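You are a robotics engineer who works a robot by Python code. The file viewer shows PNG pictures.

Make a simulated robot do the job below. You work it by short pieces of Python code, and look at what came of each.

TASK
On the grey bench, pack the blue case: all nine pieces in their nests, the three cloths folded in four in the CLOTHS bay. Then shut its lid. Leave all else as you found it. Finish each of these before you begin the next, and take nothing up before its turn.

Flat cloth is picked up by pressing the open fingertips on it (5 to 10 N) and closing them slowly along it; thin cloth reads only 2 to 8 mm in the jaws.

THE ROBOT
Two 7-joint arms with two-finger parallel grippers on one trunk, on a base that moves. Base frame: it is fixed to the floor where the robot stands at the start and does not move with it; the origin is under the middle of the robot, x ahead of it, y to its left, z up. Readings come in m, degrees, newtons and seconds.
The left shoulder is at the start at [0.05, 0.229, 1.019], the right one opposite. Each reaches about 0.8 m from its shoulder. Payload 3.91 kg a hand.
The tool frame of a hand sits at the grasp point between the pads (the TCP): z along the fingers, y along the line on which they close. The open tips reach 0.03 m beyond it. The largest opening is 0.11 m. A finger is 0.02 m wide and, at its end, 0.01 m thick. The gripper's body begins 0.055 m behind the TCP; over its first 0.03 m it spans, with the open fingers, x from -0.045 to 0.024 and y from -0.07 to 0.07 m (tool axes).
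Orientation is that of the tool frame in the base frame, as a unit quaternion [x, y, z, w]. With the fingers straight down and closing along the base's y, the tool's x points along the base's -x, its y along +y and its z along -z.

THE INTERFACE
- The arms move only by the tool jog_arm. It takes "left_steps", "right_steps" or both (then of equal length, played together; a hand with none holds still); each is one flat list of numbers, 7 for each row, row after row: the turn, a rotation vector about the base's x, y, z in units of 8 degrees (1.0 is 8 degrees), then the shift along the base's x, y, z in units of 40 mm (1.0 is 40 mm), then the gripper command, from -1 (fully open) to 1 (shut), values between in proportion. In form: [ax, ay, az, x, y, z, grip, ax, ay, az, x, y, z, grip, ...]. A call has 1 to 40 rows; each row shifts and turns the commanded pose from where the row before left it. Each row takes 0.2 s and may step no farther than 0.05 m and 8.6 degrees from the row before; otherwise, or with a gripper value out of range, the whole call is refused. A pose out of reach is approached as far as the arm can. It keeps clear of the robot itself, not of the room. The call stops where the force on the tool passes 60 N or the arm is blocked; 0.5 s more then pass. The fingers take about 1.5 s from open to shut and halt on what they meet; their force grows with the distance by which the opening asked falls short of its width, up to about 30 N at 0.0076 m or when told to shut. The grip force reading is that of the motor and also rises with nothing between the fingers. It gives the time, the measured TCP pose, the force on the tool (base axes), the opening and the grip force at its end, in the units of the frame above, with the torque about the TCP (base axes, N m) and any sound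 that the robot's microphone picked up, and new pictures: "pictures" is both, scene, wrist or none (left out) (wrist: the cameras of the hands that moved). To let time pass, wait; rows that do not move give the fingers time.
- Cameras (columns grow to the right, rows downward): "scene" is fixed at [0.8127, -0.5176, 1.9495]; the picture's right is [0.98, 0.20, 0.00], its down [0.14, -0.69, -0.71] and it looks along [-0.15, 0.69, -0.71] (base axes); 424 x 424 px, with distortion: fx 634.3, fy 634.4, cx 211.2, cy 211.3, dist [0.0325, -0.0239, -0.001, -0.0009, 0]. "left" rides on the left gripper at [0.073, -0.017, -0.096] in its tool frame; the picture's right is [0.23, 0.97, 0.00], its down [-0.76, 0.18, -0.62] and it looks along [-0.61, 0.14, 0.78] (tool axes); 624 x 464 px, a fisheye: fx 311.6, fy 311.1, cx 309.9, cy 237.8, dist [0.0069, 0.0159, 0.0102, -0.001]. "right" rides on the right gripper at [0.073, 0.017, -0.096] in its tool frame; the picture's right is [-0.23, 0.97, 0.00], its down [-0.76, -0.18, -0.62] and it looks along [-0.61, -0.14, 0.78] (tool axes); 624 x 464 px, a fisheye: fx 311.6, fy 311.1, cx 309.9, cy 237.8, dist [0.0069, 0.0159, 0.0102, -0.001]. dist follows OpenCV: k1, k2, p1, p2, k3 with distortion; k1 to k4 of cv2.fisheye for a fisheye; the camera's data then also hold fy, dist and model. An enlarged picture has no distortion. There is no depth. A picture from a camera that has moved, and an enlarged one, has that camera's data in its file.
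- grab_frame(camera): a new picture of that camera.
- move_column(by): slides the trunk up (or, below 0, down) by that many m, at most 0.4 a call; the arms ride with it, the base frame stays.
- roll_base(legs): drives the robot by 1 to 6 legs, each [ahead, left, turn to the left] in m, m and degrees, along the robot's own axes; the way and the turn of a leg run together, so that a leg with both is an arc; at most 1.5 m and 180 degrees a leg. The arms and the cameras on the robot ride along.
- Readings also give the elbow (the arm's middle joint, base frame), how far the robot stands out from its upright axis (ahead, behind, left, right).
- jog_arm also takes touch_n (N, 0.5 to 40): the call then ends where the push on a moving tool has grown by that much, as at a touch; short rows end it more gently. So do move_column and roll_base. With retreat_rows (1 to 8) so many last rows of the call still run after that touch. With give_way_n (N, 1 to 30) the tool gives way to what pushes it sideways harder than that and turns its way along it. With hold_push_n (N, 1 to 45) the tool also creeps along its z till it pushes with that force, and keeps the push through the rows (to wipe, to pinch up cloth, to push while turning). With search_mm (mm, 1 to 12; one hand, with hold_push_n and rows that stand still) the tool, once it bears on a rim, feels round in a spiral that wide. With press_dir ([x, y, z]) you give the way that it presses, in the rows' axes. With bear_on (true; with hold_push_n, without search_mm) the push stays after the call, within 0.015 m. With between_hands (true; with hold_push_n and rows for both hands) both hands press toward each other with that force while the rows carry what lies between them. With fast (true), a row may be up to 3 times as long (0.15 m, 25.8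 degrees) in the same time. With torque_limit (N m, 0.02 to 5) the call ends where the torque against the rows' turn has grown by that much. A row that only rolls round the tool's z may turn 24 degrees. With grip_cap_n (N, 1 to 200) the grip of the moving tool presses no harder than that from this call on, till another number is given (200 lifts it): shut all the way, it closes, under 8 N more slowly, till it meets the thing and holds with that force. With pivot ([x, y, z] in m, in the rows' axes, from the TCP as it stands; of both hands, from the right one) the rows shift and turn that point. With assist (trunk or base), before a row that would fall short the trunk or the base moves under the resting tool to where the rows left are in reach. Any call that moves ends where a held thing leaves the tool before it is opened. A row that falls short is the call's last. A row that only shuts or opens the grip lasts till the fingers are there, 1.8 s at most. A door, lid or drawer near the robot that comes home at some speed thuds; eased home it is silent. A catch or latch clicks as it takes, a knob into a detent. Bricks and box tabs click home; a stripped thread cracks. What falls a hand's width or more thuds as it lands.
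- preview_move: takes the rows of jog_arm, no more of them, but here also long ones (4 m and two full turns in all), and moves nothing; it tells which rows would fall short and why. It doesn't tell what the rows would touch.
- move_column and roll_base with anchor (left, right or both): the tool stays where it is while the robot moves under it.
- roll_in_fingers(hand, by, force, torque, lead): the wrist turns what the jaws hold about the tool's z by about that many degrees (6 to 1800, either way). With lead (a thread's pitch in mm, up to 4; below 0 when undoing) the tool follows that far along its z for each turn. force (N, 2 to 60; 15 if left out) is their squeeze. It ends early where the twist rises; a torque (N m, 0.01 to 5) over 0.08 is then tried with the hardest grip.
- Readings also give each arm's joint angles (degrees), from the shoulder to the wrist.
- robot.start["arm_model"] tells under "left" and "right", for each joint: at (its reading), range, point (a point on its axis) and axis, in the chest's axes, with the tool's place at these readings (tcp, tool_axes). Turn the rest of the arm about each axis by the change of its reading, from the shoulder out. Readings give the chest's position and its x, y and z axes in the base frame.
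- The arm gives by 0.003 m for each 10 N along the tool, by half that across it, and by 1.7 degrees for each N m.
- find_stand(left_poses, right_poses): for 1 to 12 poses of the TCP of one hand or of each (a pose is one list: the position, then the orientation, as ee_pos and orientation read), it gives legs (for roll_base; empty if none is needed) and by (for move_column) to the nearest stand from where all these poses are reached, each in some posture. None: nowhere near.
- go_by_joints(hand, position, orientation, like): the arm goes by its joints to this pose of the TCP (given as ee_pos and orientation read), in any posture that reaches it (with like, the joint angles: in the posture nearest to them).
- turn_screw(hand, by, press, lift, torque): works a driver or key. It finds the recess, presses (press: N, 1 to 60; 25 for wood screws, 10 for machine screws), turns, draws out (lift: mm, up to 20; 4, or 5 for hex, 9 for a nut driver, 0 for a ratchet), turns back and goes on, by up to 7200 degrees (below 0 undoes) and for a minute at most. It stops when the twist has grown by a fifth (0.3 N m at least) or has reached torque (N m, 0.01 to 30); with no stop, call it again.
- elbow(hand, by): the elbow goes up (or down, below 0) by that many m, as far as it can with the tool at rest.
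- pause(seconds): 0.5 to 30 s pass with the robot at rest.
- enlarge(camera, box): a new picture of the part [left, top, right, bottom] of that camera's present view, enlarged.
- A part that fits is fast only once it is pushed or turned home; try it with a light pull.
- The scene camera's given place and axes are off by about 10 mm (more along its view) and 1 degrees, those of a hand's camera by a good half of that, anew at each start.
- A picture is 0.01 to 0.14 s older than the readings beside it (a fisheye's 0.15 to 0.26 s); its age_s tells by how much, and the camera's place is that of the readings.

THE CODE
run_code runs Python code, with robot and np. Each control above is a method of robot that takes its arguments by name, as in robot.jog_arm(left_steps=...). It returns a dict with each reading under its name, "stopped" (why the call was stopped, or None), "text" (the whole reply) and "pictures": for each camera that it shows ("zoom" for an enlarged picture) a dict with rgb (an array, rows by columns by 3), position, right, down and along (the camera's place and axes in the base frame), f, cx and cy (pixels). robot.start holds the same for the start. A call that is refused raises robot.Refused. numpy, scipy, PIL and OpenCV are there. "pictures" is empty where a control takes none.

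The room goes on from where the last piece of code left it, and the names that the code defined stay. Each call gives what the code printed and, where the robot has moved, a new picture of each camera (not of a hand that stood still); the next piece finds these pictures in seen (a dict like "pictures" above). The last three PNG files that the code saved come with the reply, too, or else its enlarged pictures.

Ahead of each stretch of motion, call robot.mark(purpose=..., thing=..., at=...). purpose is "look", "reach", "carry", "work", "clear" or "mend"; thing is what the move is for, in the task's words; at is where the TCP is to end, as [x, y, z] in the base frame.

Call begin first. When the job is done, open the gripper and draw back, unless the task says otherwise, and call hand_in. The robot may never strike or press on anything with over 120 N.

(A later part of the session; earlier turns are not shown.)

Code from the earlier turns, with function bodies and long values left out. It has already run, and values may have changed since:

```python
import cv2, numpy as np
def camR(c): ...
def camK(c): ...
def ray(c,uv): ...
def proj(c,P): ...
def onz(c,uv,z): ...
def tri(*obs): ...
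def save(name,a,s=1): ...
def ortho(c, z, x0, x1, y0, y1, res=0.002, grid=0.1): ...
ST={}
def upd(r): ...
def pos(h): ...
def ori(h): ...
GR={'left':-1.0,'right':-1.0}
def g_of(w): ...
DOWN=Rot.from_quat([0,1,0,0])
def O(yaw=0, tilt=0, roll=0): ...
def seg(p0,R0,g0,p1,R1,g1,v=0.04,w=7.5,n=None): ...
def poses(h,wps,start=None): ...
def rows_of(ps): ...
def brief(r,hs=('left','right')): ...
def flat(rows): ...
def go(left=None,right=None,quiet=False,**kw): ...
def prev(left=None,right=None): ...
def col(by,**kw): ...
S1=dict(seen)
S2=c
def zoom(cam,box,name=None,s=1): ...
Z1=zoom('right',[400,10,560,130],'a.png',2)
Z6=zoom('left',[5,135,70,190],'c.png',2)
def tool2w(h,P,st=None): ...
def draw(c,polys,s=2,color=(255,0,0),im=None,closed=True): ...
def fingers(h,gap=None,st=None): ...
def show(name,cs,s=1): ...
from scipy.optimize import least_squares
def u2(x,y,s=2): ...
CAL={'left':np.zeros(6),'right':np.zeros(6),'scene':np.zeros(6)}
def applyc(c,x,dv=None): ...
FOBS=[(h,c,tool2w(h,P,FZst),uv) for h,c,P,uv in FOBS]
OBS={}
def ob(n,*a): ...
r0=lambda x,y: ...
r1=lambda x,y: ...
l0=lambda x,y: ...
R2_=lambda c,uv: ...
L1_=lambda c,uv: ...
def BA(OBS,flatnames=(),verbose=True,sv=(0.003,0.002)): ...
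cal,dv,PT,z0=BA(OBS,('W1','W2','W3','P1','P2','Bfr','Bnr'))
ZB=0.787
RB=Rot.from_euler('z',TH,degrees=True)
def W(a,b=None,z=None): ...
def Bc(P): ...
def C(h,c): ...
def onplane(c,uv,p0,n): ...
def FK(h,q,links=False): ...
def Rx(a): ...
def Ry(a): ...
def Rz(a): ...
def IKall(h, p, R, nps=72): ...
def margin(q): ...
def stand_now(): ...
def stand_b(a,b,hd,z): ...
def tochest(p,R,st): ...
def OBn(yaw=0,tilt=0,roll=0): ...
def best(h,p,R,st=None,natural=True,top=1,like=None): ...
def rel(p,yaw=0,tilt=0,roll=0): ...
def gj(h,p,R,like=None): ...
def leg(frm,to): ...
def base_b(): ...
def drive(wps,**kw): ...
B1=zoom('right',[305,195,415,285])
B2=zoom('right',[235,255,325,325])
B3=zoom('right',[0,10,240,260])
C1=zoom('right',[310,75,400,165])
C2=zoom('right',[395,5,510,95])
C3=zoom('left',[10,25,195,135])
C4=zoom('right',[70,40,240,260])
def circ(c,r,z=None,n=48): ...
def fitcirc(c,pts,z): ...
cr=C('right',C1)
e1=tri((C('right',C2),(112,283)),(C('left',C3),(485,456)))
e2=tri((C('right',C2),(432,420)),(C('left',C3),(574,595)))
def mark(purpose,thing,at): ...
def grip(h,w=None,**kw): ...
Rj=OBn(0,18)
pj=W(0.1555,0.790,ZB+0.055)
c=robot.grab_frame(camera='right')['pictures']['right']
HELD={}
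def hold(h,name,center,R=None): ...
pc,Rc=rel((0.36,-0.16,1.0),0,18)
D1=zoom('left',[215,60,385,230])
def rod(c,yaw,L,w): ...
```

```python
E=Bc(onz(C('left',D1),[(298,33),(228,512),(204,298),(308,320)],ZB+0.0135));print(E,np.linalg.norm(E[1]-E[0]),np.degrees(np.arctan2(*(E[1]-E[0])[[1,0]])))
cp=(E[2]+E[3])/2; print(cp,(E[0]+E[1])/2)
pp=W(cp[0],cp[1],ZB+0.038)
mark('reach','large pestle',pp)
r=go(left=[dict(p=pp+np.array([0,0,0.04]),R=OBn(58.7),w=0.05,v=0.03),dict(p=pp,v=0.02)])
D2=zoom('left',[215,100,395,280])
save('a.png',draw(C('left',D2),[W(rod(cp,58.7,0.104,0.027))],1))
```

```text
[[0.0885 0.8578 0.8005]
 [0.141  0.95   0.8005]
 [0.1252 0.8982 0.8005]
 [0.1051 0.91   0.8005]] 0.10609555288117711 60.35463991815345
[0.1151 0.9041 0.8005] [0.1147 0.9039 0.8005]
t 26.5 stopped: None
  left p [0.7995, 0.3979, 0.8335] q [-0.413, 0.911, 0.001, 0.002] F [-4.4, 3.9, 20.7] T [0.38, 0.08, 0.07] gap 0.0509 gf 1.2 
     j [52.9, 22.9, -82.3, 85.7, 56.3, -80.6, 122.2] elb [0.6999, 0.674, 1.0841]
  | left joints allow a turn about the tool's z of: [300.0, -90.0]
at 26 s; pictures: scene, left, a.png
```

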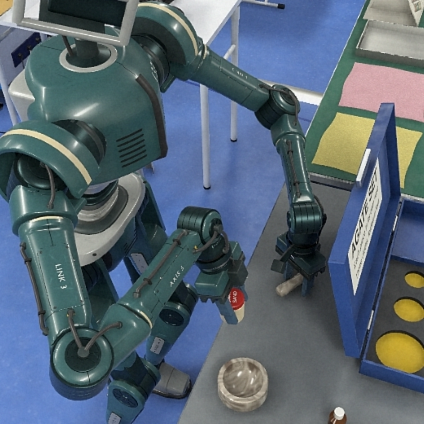

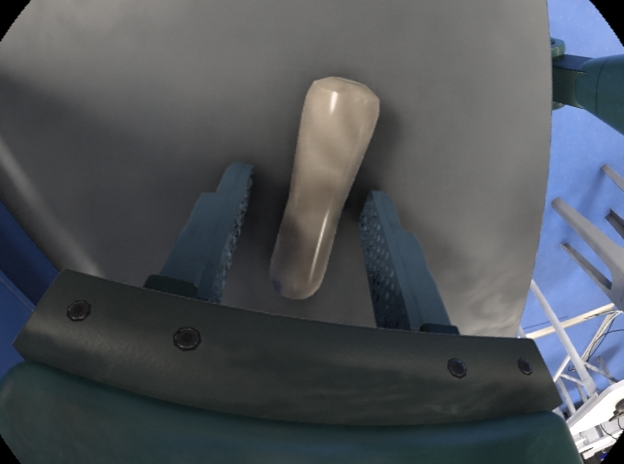

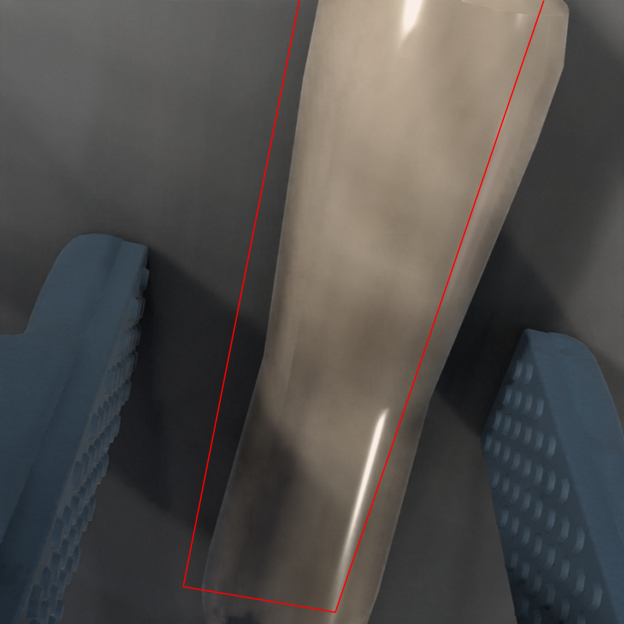

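```python
Dtouch=dict(ST); D2f=seen['left']
for a,b in[((204,298),(264,358)),((308,320),(428,398))]:
    x,e=tri((C('left',D1),a),(C('left',D2),b)); print(Bc(x),e)
x,e=tri((C('left',D1),(300,31)),(C('left',D2f),(343,78)));print(Bc(x),e)
print(Bc(onz(C('left',D2),[(264,358),(428,398)],0.8165)),Bc(pos('left')))
mark('reach','large pestle',pos('left')+[0,0,0.008])
r=go(left=[dict(d=[0,0,0.008])])
```

```text
[0.1204 0.8935 0.8177] [0.0006, 0.0006]
[0.1019 0.9031 0.8211] [0.0002, 0.0002]
[0.0872 0.8566 0.8097] [0.0002, 0.0002]
[[0.1201 0.8941 0.8165]
 [0.1021 0.9062 0.8165]] [0.1151 0.9031 0.8335]
t 27.0 stopped: None
  left p [0.7994, 0.398, 0.8335] q [-0.413, 0.911, 0.0, 0.002] F [-0.2, 0.1, 1.7] T [0.11, -0.01, -0.01] gap 0.0503 gf 0.0 
     j [52.9, 23.2, -82.1, 86.2, 56.3, -80.7, 122.4] elb [0.7, 0.675, 1.083]
  | left joints allow a turn about the tool's z of: [300.0, -90.0]
at 27 s; pictures: scene
```

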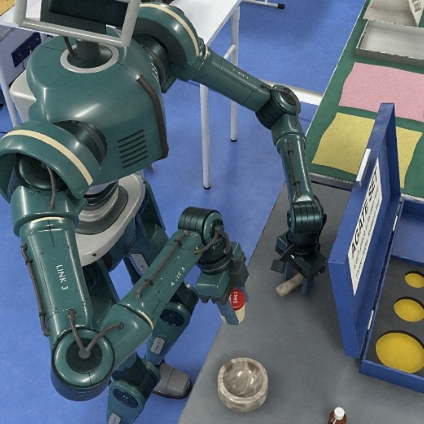

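```python
ZB=0.803
pp=W(0.1113,0.900,ZB+0.037)
mark('reach','large pestle',pp)
go(left=[dict(p=pp+[0,0,0.0005])],quiet=True)
grip('left',grip_cap_n=25)
hold('left','large pestle',W(0.1113,0.900,ZB+0.0125),OBn(58.7)*DOWN.inv())
pc,Rc=rel((0.36,0.16,1.0),30,0)
mark('carry','large pestle',pc)
go(left=[dict(d=[-0.01,0,0.06],v=0.025),dict(p=pc,R=Rc)])
cr=C('right',C1)
for zb in (0.797,0.80,0.803):
    print('jar bottom',zb,fitcirc(cr,[(126,222),(140,170),(168,132),(205,102),(250,82),(297,77),(342,87),(378,108),(398,135)],zb))
D3=zoom('right',[225,100,395,280],'a.png')
```

```text
t 28.7 stopped: None
  left p [0.7952, 0.3964, 0.84] q [-0.414, 0.91, 0.0, 0.002] F [-0.4, -0.6, 0.5] T [0.09, -0.05, 0.01] gap 0.0245 gf 22.9 
     j [53.0, 23.5, -81.9, 87.9, 56.2, -81.7, 123.5] elb [0.7, 0.676, 1.085]
  | left joints allow a turn about the tool's z of: [300.0, -90.0]
[ 0.0007 -0.0006  0.0245]
t 30.6 stopped: None
  left p [0.7436, 0.4901, 1.0005] q [-0.174, 0.985, 0.0, -0.002] F [-0.3, -0.5, -0.7] T [0.07, -0.03, 0.01] gap 0.0245 gf 22.4 
     j [64.2, 46.3, -74.6, 123.0, 73.4, -96.3, 103.6] elb [0.691, 0.785, 1.1629]
  | left joints allow a turn about the tool's z of: [280.0, -70.0]
jar bottom 0.797 (array([0.1541, 0.7887]), np.float64(0.023), np.float64(0.0001))
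jar bottom 0.8 (array([0.1521, 0.7884]), np.float64(0.0227), np.float64(0.0001))
jar bottom 0.803 (array([0.1502, 0.7881]), np.float64(0.0224), np.float64(0.0001))
at 31 s; pictures: scene, left, a.png
```

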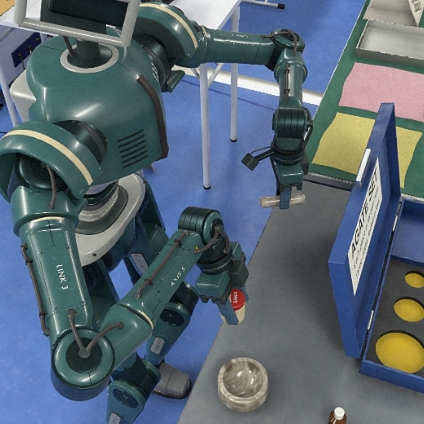

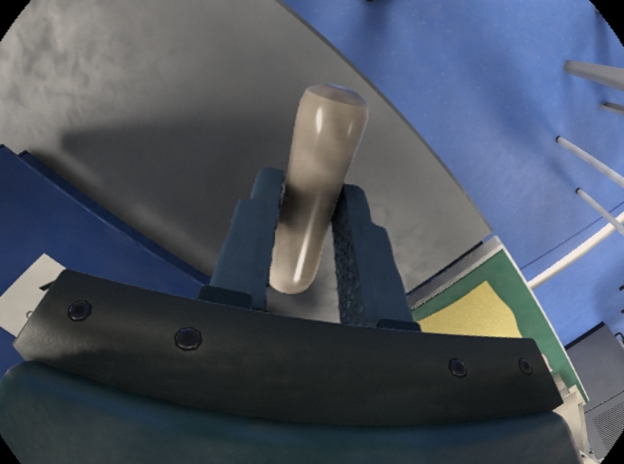

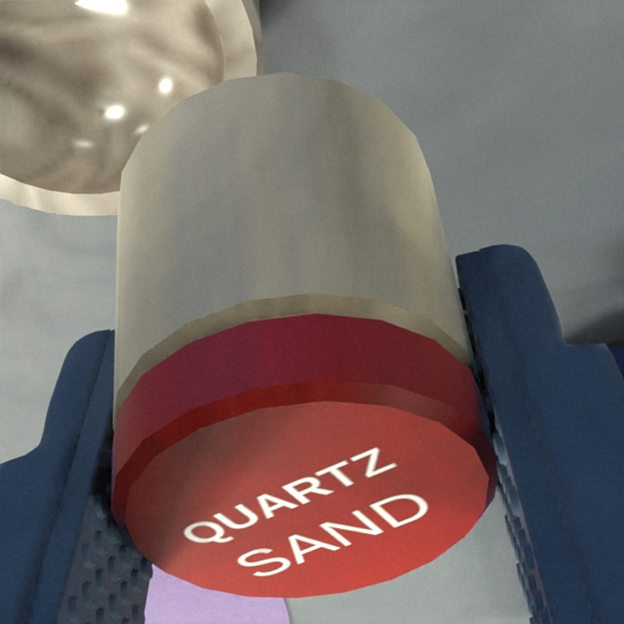

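```python
cr=C('right',D3); Pr=pos('right')
for dz in(0.036,0.04,0.044,0.048,0.054):
    cc,r,s=fitcirc(cr,[(121,178),(135,138),(165,107),(205,85),(250,73),(295,72),(345,82),(385,105),(415,137)],Pr[2]-dz)
    print(dz,r,s,ori('right').inv().apply(W(cc[0],cc[1],Pr[2]-dz)-Pr))
for dz in(-0.014,-0.01,-0.006,0.0):
    cc,r,s=fitcirc(cr,[(127,512),(140,475),(175,445),(222,420),(275,405),(335,401),(390,405),(440,420),(475,445),(488,480),(470,520),(420,560),(360,588),(290,598),(220,590),(160,565)],Pr[2]-dz)
    print('top',dz,r,s,cc,ori('right').inv().apply(W(cc[0],cc[1],Pr[2]-dz)-Pr))
r3=lambda c,uv:('right','r3',c,uv); r4=lambda c,uv:('right','r4',c,uv); l4=lambda c,uv:('left','l4',c,uv)
ob('W2',r3(B2,(263,393)));ob('P2',r3(B1,(529,595)));ob('Bnr',r3(B3,(326,576)));ob('leg1',r3(B3,(459,375)));ob('leg3',r3(B3,(184,489)))
ob('P1',r3(B2,(414,431))) if False else None
D4=zoom('right',[505,215,615,315]);D5=zoom('left',[0,235,100,335]);D6=zoom('right',[50,235,200,345])
show('a.png',[D4,D5]);show('b.png',[D6])
```

```text
0.036 0.0206 0.0001 [0.0217 0.0009 0.0307]
0.04 0.0214 0.0001 [0.0197 0.0003 0.0356]
0.044 0.0222 0.0001 [ 0.0177 -0.0003  0.0405]
0.048 0.023 0.0001 [ 0.0157 -0.001   0.0454]
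0.054 0.0242 0.0001 [ 0.0126 -0.002   0.0527]
top -0.014 0.0185 0.0005 [0.0279 0.6665] [ 0.0094  0.0023 -0.0178]
top -0.01 0.0198 0.0005 [0.0343 0.6653] [ 0.0045  0.0011 -0.012 ]
top -0.006 0.0212 0.0006 [0.0407 0.6642] [-0.0003  0.0001 -0.0062]
top 0.0 0.0233 0.0006 [0.0504 0.6625] [-0.0076 -0.0016  0.0025]
at 31 s; pictures: a.png, b.png
```

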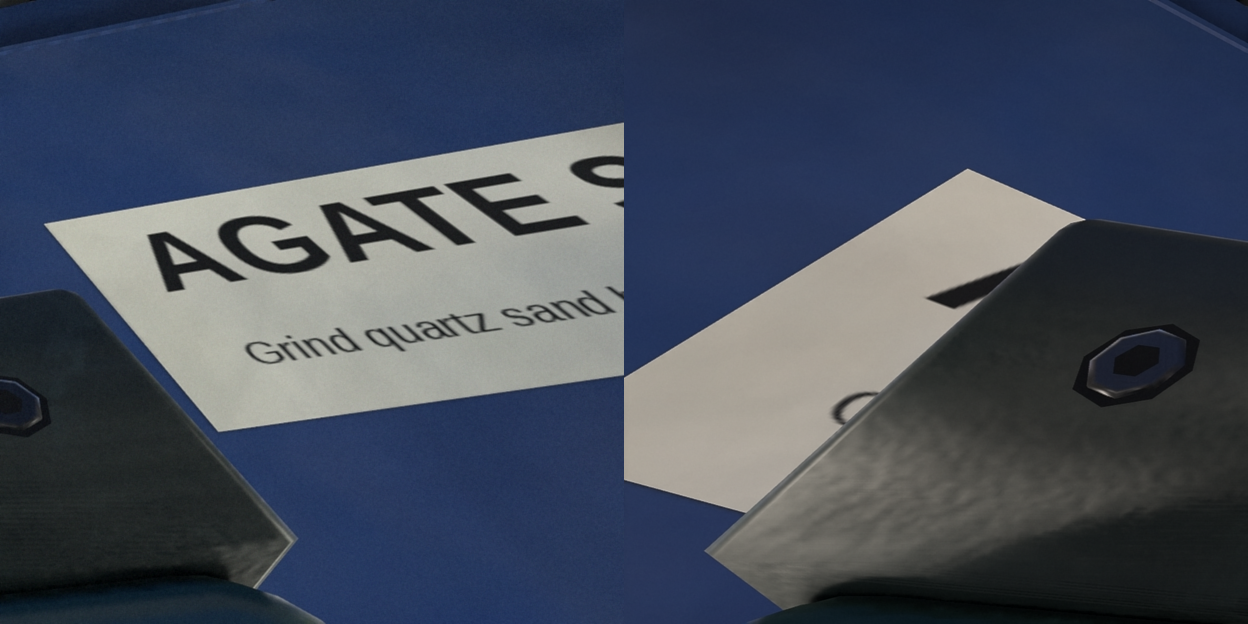

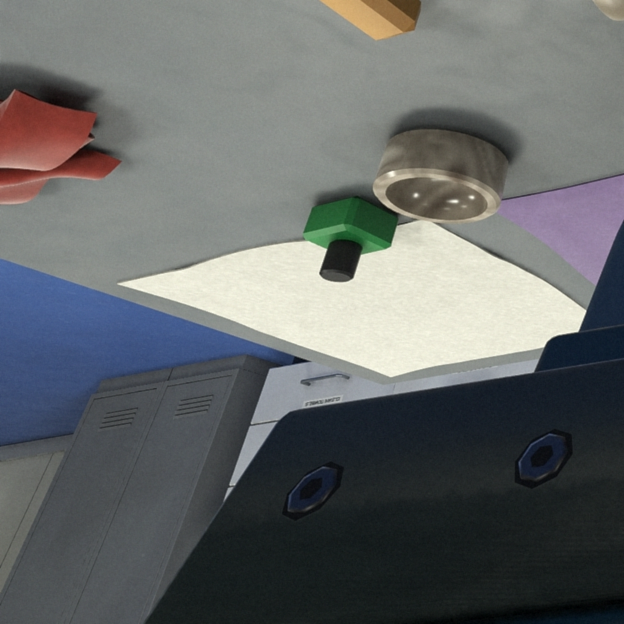

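```python
HELD['right']['off']=np.array([0.0170,-0.0004,0.042])
r5=lambda c,uv:('right','r5',c,uv); l5=lambda c,uv:('left','l5',c,uv)
ob('lab1',r5(D4,(44,224)),l5(D5,(344,168)));ob('lab2',r5(D4,(219,431)))
ob('W1',r5(D6,(117,284)));ob('W3',r5(D6,(391,377)));ob('gcap',r5(D6,(337,275)));ob('red3',r5(D6,(123,160)))
ob('jar',r4(C1,(331,423)),l4(C3,(296,491)))
ob('pw',('left','l6',D1,(300,31)),('left','l7',D2f,(343,78)))
def BA(OBS,flatnames=(),verbose=True,sv=(0.003,0.0025),zpri=(0.801,0.002),floor=()):
    names=list(OBS); views=sorted({o[1] for n in names for o in OBS[n]})
    X0=np.array([tri(*[(applyc(o[2],CAL[o[0]]),o[3]) for o in OBS[n]])[0] for n in names])
    hs=['left','right','scene']
    def unpack(x):
        cal={h:x[6*i:6*i+6] for i,h in enumerate(hs)}
        dv={v:x[18+6*i:24+6*i] for i,v in enumerate(views)}
        return cal,dv,x[18+6*len(views):-1].reshape(-1,3),x[-1]
    def res(x,det=False):
        cal,dv,X,z0=unpack(x); r=[];D=[]
        for h,c,P,uv in FOBS:
            e=(proj(applyc(c,cal[h]),P)[0]-uv)/3.0; r+=list(e); D.append(('f'+h,e*3))
        for i,n in enumerate(names):
            for h,v,c,uv in OBS[n]:
                e=(proj(applyc(c,cal[h],dv[v]),X[i])[0]-uv); r+=list(e/1.0); D.append((n+v,e))
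            if n in flatnames: r.append((X[i,2]-z0)/0.0012)
            if n in floor: r.append((X[i,2]-0.005)/0.01)
        for h in hs:
            k=2 if h=='scene' else 1
            r+=list(cal[h][:3]/(0.009*k))+list(cal[h][3:]/(0.005*k))
        for v in views: r+=list(dv[v][:3]/sv[0])+list(dv[v][3:]/sv[1])
        r.append((z0-zpri[0])/zpri[1])
        return D if det else np.array(r)
    x0=np.r_[CAL['left'],CAL['right'],CAL['scene'],np.zeros(6*len(views)),X0.ravel(),0.8]
    s=least_squares(res,x0,x_scale=0.01,max_nfev=15)
    cal,dv,X,z0=unpack(s.x)
    if verbose:
        for h in hs: print(h,np.degrees(cal[h][:3]),cal[h][3:]*1000)
        print('z0',z0); print([(n,np.round(e,1).tolist()) for n,e in res(s.x,True) if np.abs(e).max()>1.5])
        for v in views: print(v,np.degrees(dv[v][:3]).round(2),(dv[v][3:]*1000).round(1))
    return cal,dv,dict(zip(names,X)),z0
cal,dv,PT,z0=BA(OBS,('W1','W2','W3','P1','P2','Bfr','Bnr'),floor=('leg1','leg2','leg3'))
for n,p in PT.items(): print(n,Bc(p))
```

```text
left [ 0.4736 -0.3303 -0.212 ] [ 1.5845 -0.4364  8.2735]
right [-0.3832  0.3519  0.3586] [-1.1414 -0.7615 -1.3152]
scene [-0.  0.  0.] [ 0. -0.  0.]
z0 0.7989348562033528
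[('fright', [0.8, -1.7]), ('fright', [1.4, 5.7]), ('fright', [-3.2, -4.0]), ('fleft', [1.5, 3.4]), ('fleft', [3.9, -4.8]), ('fleft', [-4.6, 4.2]), ('W3l1', [-0.0, -2.0])]
l0 [-0.11 -0.02 -0.06] [ 0.2 -1.   0. ]
l1 [-0.03  0.03  0.07] [ 1.6  0.4 -4.4]
l4 [ 0.05  0.06 -0.03] [-2.   0.6 -1.6]
l5 [ 0.01  0.11 -0.07] [-3.2 -1.8 -3.7]
l6 [-0.  0. -0.] [-0.2 -0.1 -0. ]
l7 [ 0. -0. -0.] [0.2 0.1 0. ]
r0 [-0.23  0.02 -0.03] [-1.1 -1.7  2.5]
r1 [-0.26  0.06  0.03] [-1.1 -1.   1.7]
r2 [ 0.1   0.09 -0.08] [-3.2  0.8  1.9]
r3 [ 0.3  -0.16  0.05] [2.  0.5 2.7]
r4 [ 0.03 -0.09  0.03] [3.2 1.9 2.6]
r5 [ 0.31 -0.16  0.03] [3.7 1.2 1.7]
W1 [0.358  0.0282 0.7992]
W2 [0.3528 0.2772 0.7991]
W3 [0.6122 0.0294 0.7985]
Bfr [0.6303 0.0043 0.7989]
Bnr [-0.0064  0.0063  0.7986]
P1 [0.3482 0.3221 0.7989]
P2 [0.3606 0.5706 0.7986]
gcap [0.3302 0.2465 0.8414]
red1 [ 0.1513 -0.0074  0.7974]
red2 [0.1913 0.2262 0.8048]
red3 [0.2346 0.1845 0.8001]
red4 [0.1518 0.1539 0.7989]
lab1 [0.2405 0.8615 0.9356]
lab2 [0.2211 0.8618 1.0136]
lab3 [0.24   1.084  0.9354]
jar [0.1603 0.7933 0.8476]
leg1 [0.0269 0.0334 0.002 ]
leg2 [0.0235 1.2048 0.0019]
leg3 [ 0.2947 -1.1278  0.009 ]
pw [0.0871 0.8563 0.8125]
at 31 s; pictures: none, as the robot has not moved
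```

```python
CAL.update(cal); ZB=0.80
def orthoB(c,z,a0,a1,b0,b1,res=0.002,grid=0.1,flip=False,maxang=80):
    # bench axes; up=+a,left=+b ; flip: as seen from the far side (up=-a, right=+b)
    As=np.arange(a1,a0,-res) if not flip else np.arange(a0,a1,res); Bs=np.arange(b1,b0,-res) if not flip else np.arange(b0,b1,res)
    A,B=np.meshgrid(As,Bs,indexing='ij')
    P=W(np.stack([A.ravel(),B.ravel(),np.full(A.size,z)],1))
    uv=proj(c,P).astype(np.float32)
    d=P-c['position']; bad=(d@c['along'])/np.linalg.norm(d,axis=1)<np.cos(np.radians(maxang)); uv[bad]=-100
    im=np.ascontiguousarray(cv2.remap(c['rgb'],uv[:,0].reshape(A.shape),uv[:,1].reshape(A.shape),cv2.INTER_CUBIC))
    if grid:
        ov=im.copy();T=[]
        for x in np.arange(np.ceil(a0/grid-1e-9)*grid,a1,grid):
            r=int(round(abs(x-As[0])/res)); cv2.line(ov,(0,r),(im.shape[1],r),(255,255,0),1); T.append(('%.2f'%x,(2,r-2)))
        for y in np.arange(np.ceil(b0/grid-1e-9)*grid,b1,grid):
            q=int(round(abs(y-Bs[0])/res)); cv2.line(ov,(q,0),(q,im.shape[0]),(255,255,0),1); T.append(('%.2f'%y,(q+2,12)))
        im=cv2.addWeighted(im,0.7,ov,0.3,0)
        for t,p in T: cv2.putText(im,t,p,0,0.4,(255,0,0),1)
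    return im
show('a.png',[orthoB(C('right',c),0,-1.2,2.4,-1.8,0.4,0.005,0.5) for c in(B3,S1['right'],S2)])
```

```text
at 31 s; pictures: a.png
```

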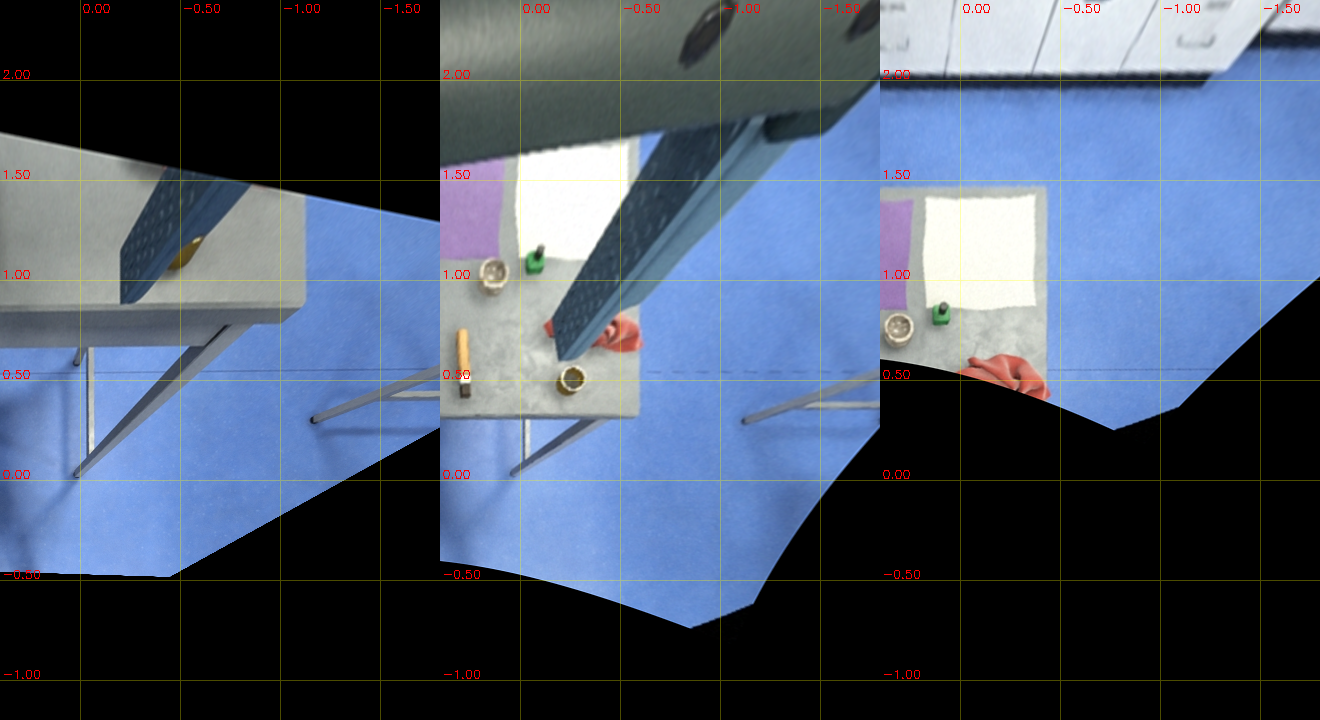

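```python
mark('carry','quartz sand jar and large pestle',W(0.66,0.75,1.0))
r=drive([(-0.35,-0.15,0),(-0.05,-0.47,0),(0.70,-0.47,0),(1.12,-0.05,90),(1.02,0.60,135)])
brief(r)
```

```text
legs [[-0.031, -0.977, 0.3], [0.3, -0.32, 0.0], [0.75, -0.0, 0.0], [0.66, -0.0, 90.0], [0.656, -0.16, 45.0]]
t 53.4 stopped: None
  | cut short: leg 4
base(bench) [  1.0572   0.5831 133.2   ] [0.41, 0.3, 0.5, 0.52] [1.6737, -0.0806, 1.2577]
t 53.4 stopped: None
  left p [1.3428, 0.1343, 1.0004] q [0.974, -0.228, 0.001, 0.0] F [0.4, 0.5, -0.8] T [-0.07, 0.06, 0.0] gap 0.0245 gf 22.8 
     j [64.2, 46.3, -74.6, 123.0, 73.3, -96.3, 103.7] elb [1.164, -0.1058, 1.1631]
  right p [1.6105, 0.3093, 1.0003] q [0.869, -0.468, -0.14, -0.076] F [0.4, -0.1, -1.2] T [0.0, 0.05, 0.01] gap 0.0458 gf 14.5 
     j [63.5, 50.4, -80.0, 134.9, 52.5, -91.5, 81.3] elb [1.921, 0.3719, 1.166]
  | cut short: leg 4
at 53 s; pictures: scene, right, left
```

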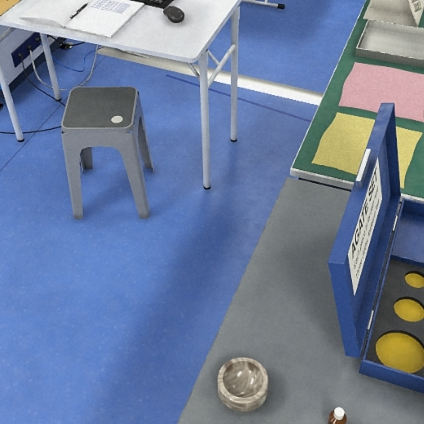

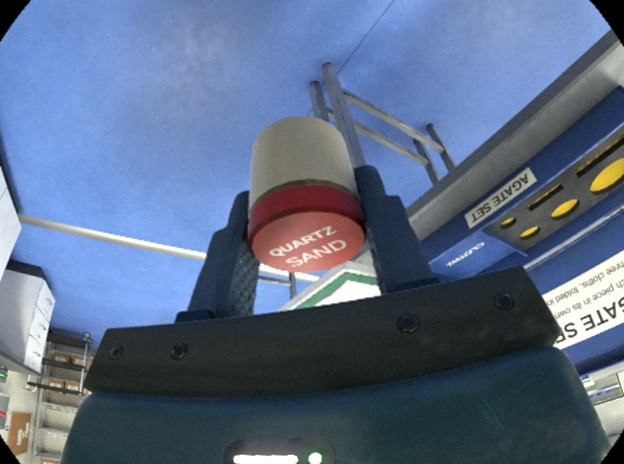

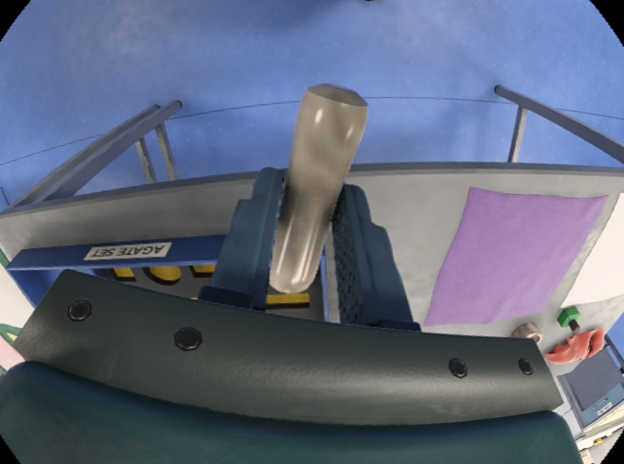

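```python
S5=dict(seen); print(r['text'])
c=C('left',S5['left'])
save('a.png',orthoB(c,ZB,-0.1,0.8,-0.1,1.4,0.0012,0.1,flip=True))
E1=zoom('left',[410,150,620,350]);E2=zoom('right',[420,100,624,300])
show('b.png',[E1,E2])
print(Bc(onz(c,[(426,325),(470,187),(608,195),(563,306)],ZB)), Bc(onz(c,[(498,88),(178,103)],0)))
```

```text
time: 53.4
left_ee_pos: [1.3428, 0.1343, 1.0004]
left_orientation: [0.974, -0.228, 0.001, 0.0]
left_ft_force: [0.4, 0.5, -0.8]
left_ft_torque: [-0.07, 0.06, 0.0]
left_finger_gap: 0.0245
left_grasp_force: 22.8
left_joint angles: [64.2, 46.3, -74.6, 123.0, 73.3, -96.3, 103.7]
left_elbow: [1.164, -0.1058, 1.1631]
right_ee_pos: [1.6105, 0.3093, 1.0003]
right_orientation: [0.869, -0.468, -0.14, -0.076]
right_ft_force: [0.4, -0.1, -1.2]
right_ft_torque: [0.0, 0.05, 0.01]
right_finger_gap: 0.0458
right_grasp_force: 14.5
right_joint angles: [63.5, 50.4, -80.0, 134.9, 52.5, -91.5, 81.3]
right_elbow: [1.921, 0.3719, 1.166]
trunk travel left (down, up): [-0.478, 0.025]
robot x, y, heading: [1.6734, -0.0778, 123.4]
stands out: [0.41, 0.3, 0.5, 0.52]
chest position: [1.6737, -0.0806, 1.2577]
chest axes: [[-0.5488, 0.836, 0.0004], [-0.836, -0.5488, 0.0], [0.0002, -0.0004, 1.0]]
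cut short: leg 4
[[0.3465 0.5652 0.8   ]
 [0.6027 0.5594 0.8   ]
 [0.5939 0.3119 0.8   ]
 [0.3446 0.2656 0.8   ]] [[0.5866 0.044  0.    ]
 [0.5673 1.2309 0.    ]]
at 53 s; pictures: a.png, b.png
```

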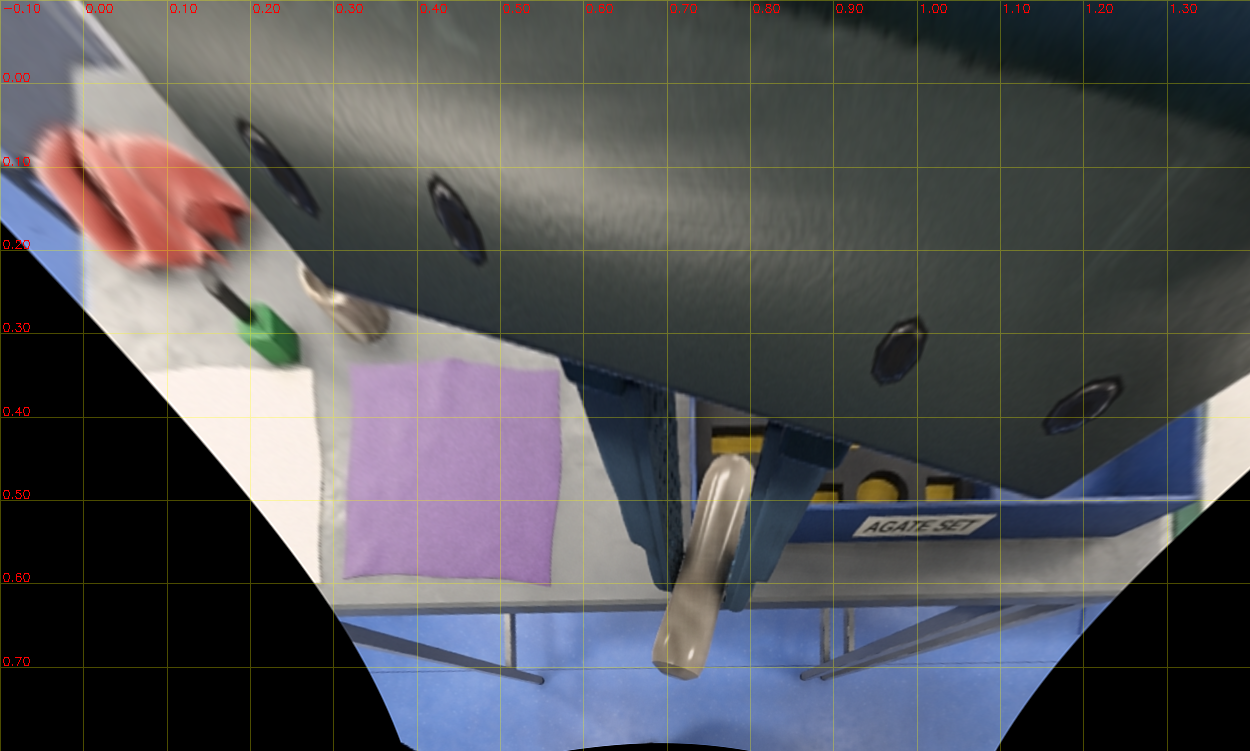

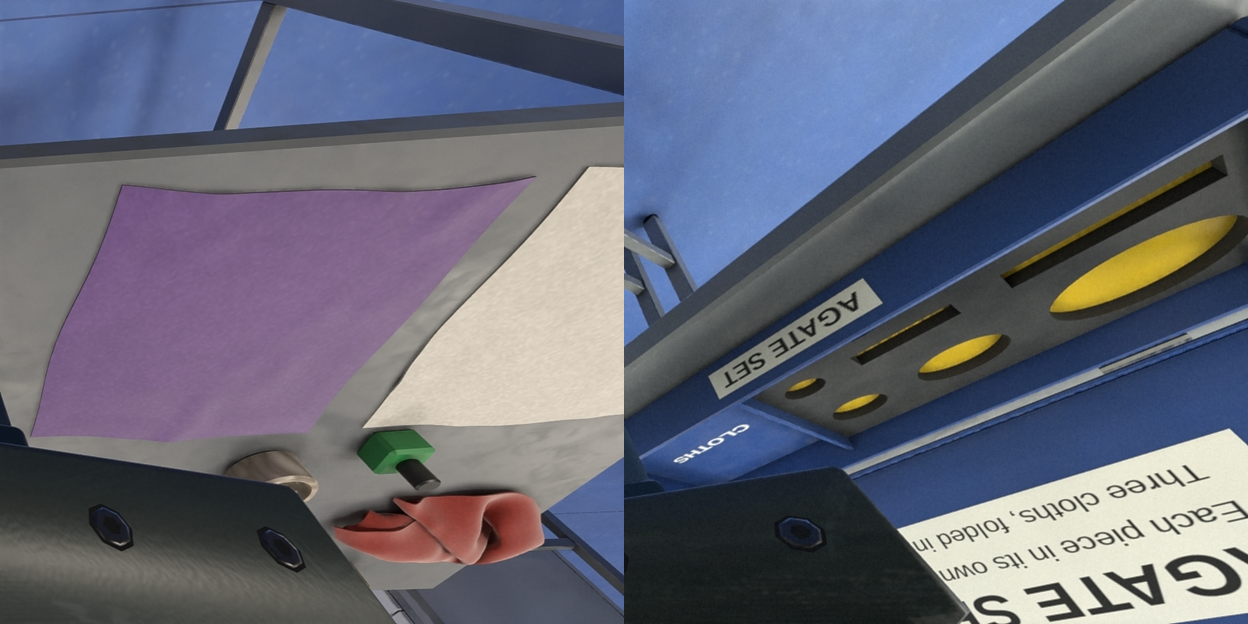

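```python
zf=0.815
Sz=zoom('scene',[354,250,424,380])
im1=orthoB(Sz,zf,0.25,0.62,0.68,1.26,0.0008,0.05,flip=True)
im2=orthoB(C('right',Z1),zf,0.25,0.62,0.68,1.26,0.0008,0.05,flip=True)
im3=orthoB(C('right',E2),zf,0.25,0.62,0.68,1.26,0.0008,0.05,flip=True)
save('a.png',np.vstack([np.hstack([im1,im2]),np.hstack([im3,im3*0])]))
for z in(0.822,0.826,0.83):
    print('sieve top',z,fitcirc(C('left',Z6),[u2(*p) for p in[(603,275),(615,242),(655,228),(720,238),(790,275),(845,335),(864,400),(850,443),(805,457),(730,435),(660,385),(618,325)]],z))
print('sieve bot',fitcirc(C('left',Z6),[u2(*p) for p in[(760,211),(810,222),(870,258),(920,310),(944,365),(942,400)]],ZB))
```

```text
sieve top 0.822 (array([0.0632, 0.1625]), np.float64(0.0281), np.float64(0.001))
sieve top 0.826 (array([0.0606, 0.1661]), np.float64(0.0279), np.float64(0.0009))
sieve top 0.83 (array([0.058 , 0.1698]), np.float64(0.0278), np.float64(0.0009))
sieve bot (array([0.0609, 0.1658]), np.float64(0.0259), np.float64(0.0001))
at 53 s; pictures: a.png
```

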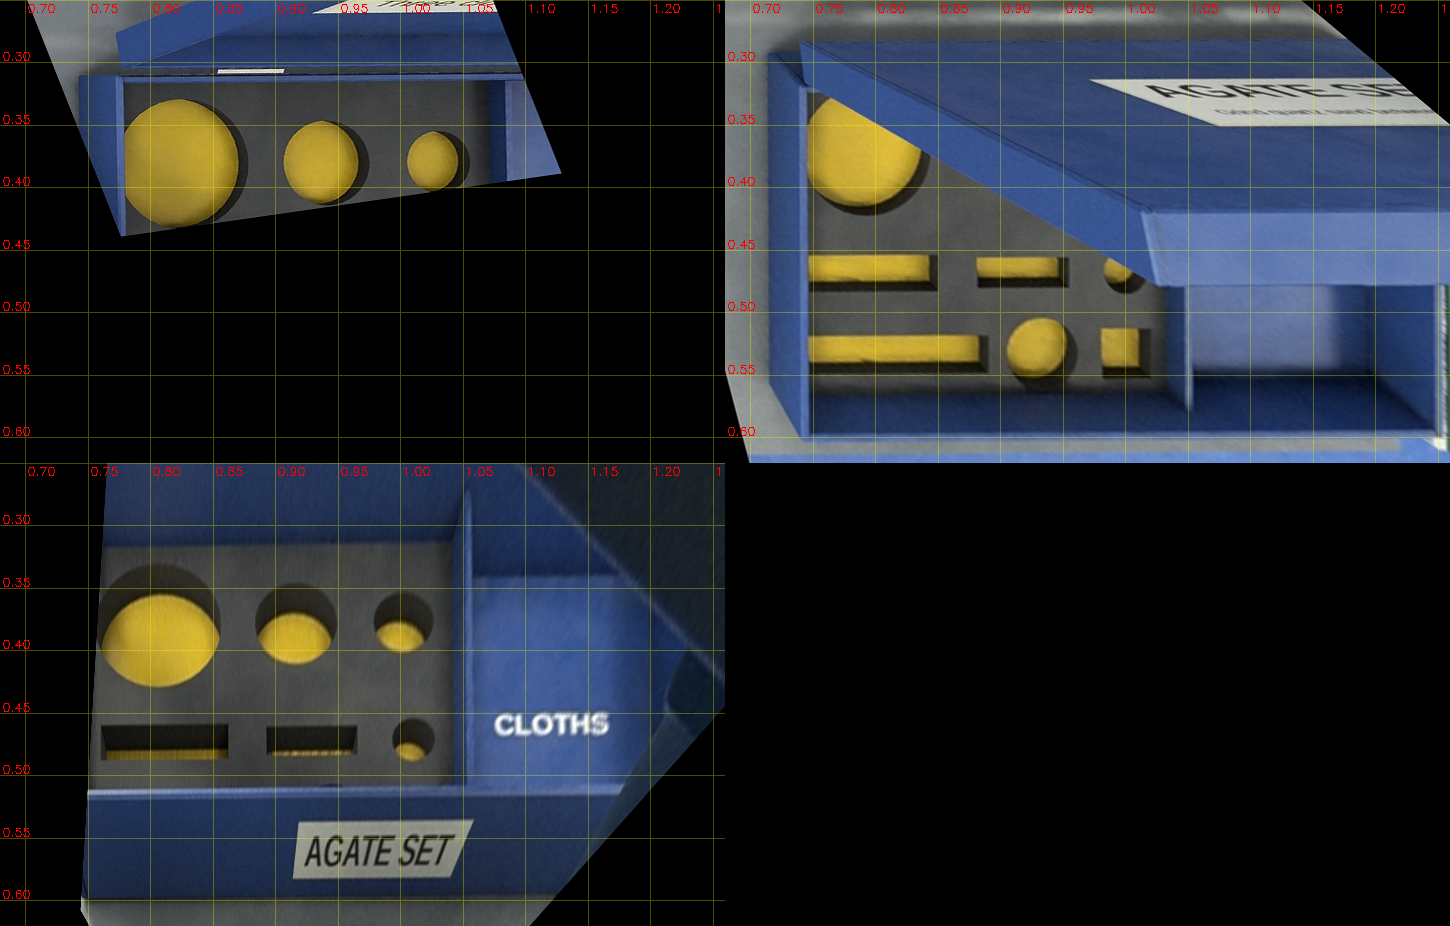

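```python
mark('carry','large pestle',W(0.478,0.70,1.0))
r=drive([(0.855,0.575,137)])
r=col(-0.10,anchor='both');brief(r)
```

```text
legs [[0.138, 0.148, 3.8]]
t 59.6 stopped: stopped in leg 1: the robot was blocked (the scanner: something stands in the base's way); the commanded pose is now the measured one
  | stops so far: 1
  | stopped in leg 1: the robot was blocked (the scanner: something stands in the base's way); the commanded pose is now the measured one
base(bench) [  0.8845   0.5748 136.7   ] [0.41, 0.3, 0.5, 0.52] [1.5029, -0.0545, 1.2576]
column None [1.5029, -0.0545, 1.1598] [-0.378, 0.125]
t 61.8 stopped: None
  left p [1.1603, 0.141, 1.0012] q [0.98, -0.201, 0.001, 0.0] F [0.5, 0.2, -0.6] T [-0.02, 0.07, 0.01] gap 0.0245 gf 22.9 
     j [74.9, 44.8, -66.4, 124.2, 88.2, -106.4, 107.1] elb [0.9889, -0.0911, 1.1072]
  right p [1.4171, 0.331, 1.0008] q [0.882, -0.444, -0.142, -0.072] F [0.2, 0.1, -1.2] T [-0.02, 0.04, 0.01] gap 0.0458 gf 14.0 
     j [75.4, 49.0, -69.4, 137.0, 71.7, -101.6, 82.2] elb [1.7081, 0.4249, 1.112]
  | stops so far: 1
at 62 s; pictures: scene, right, left
```

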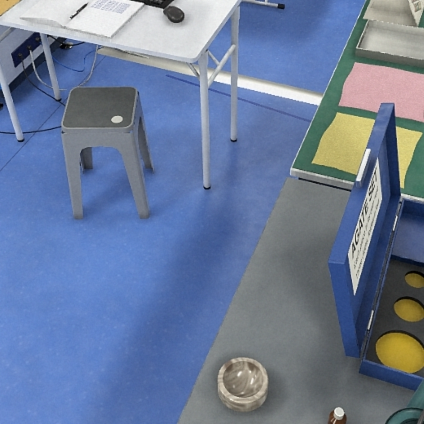

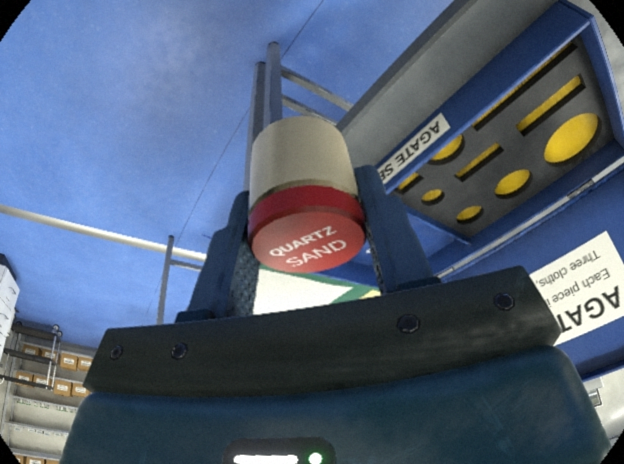

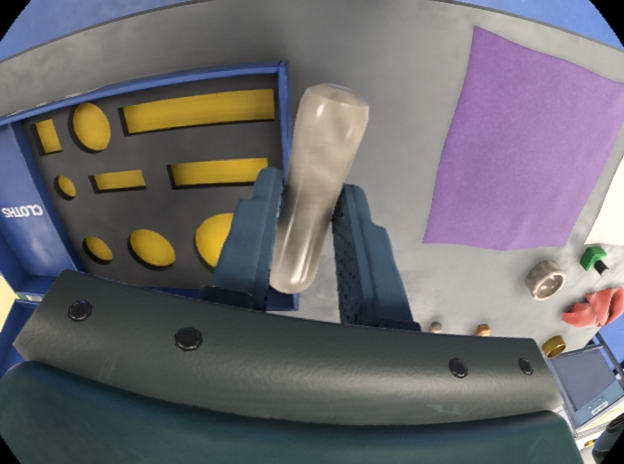

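```python
S6=dict(seen)
F1=zoom('left',[110,70,290,200]);F2=zoom('left',[25,90,160,275]);F3=zoom('right',[400,20,610,235])
show('a.png',[F1],2);show('b.png',[F2],2);show('c.png',[F3],2)
```

```text
at 62 s; pictures: a.png, b.png, c.png
```

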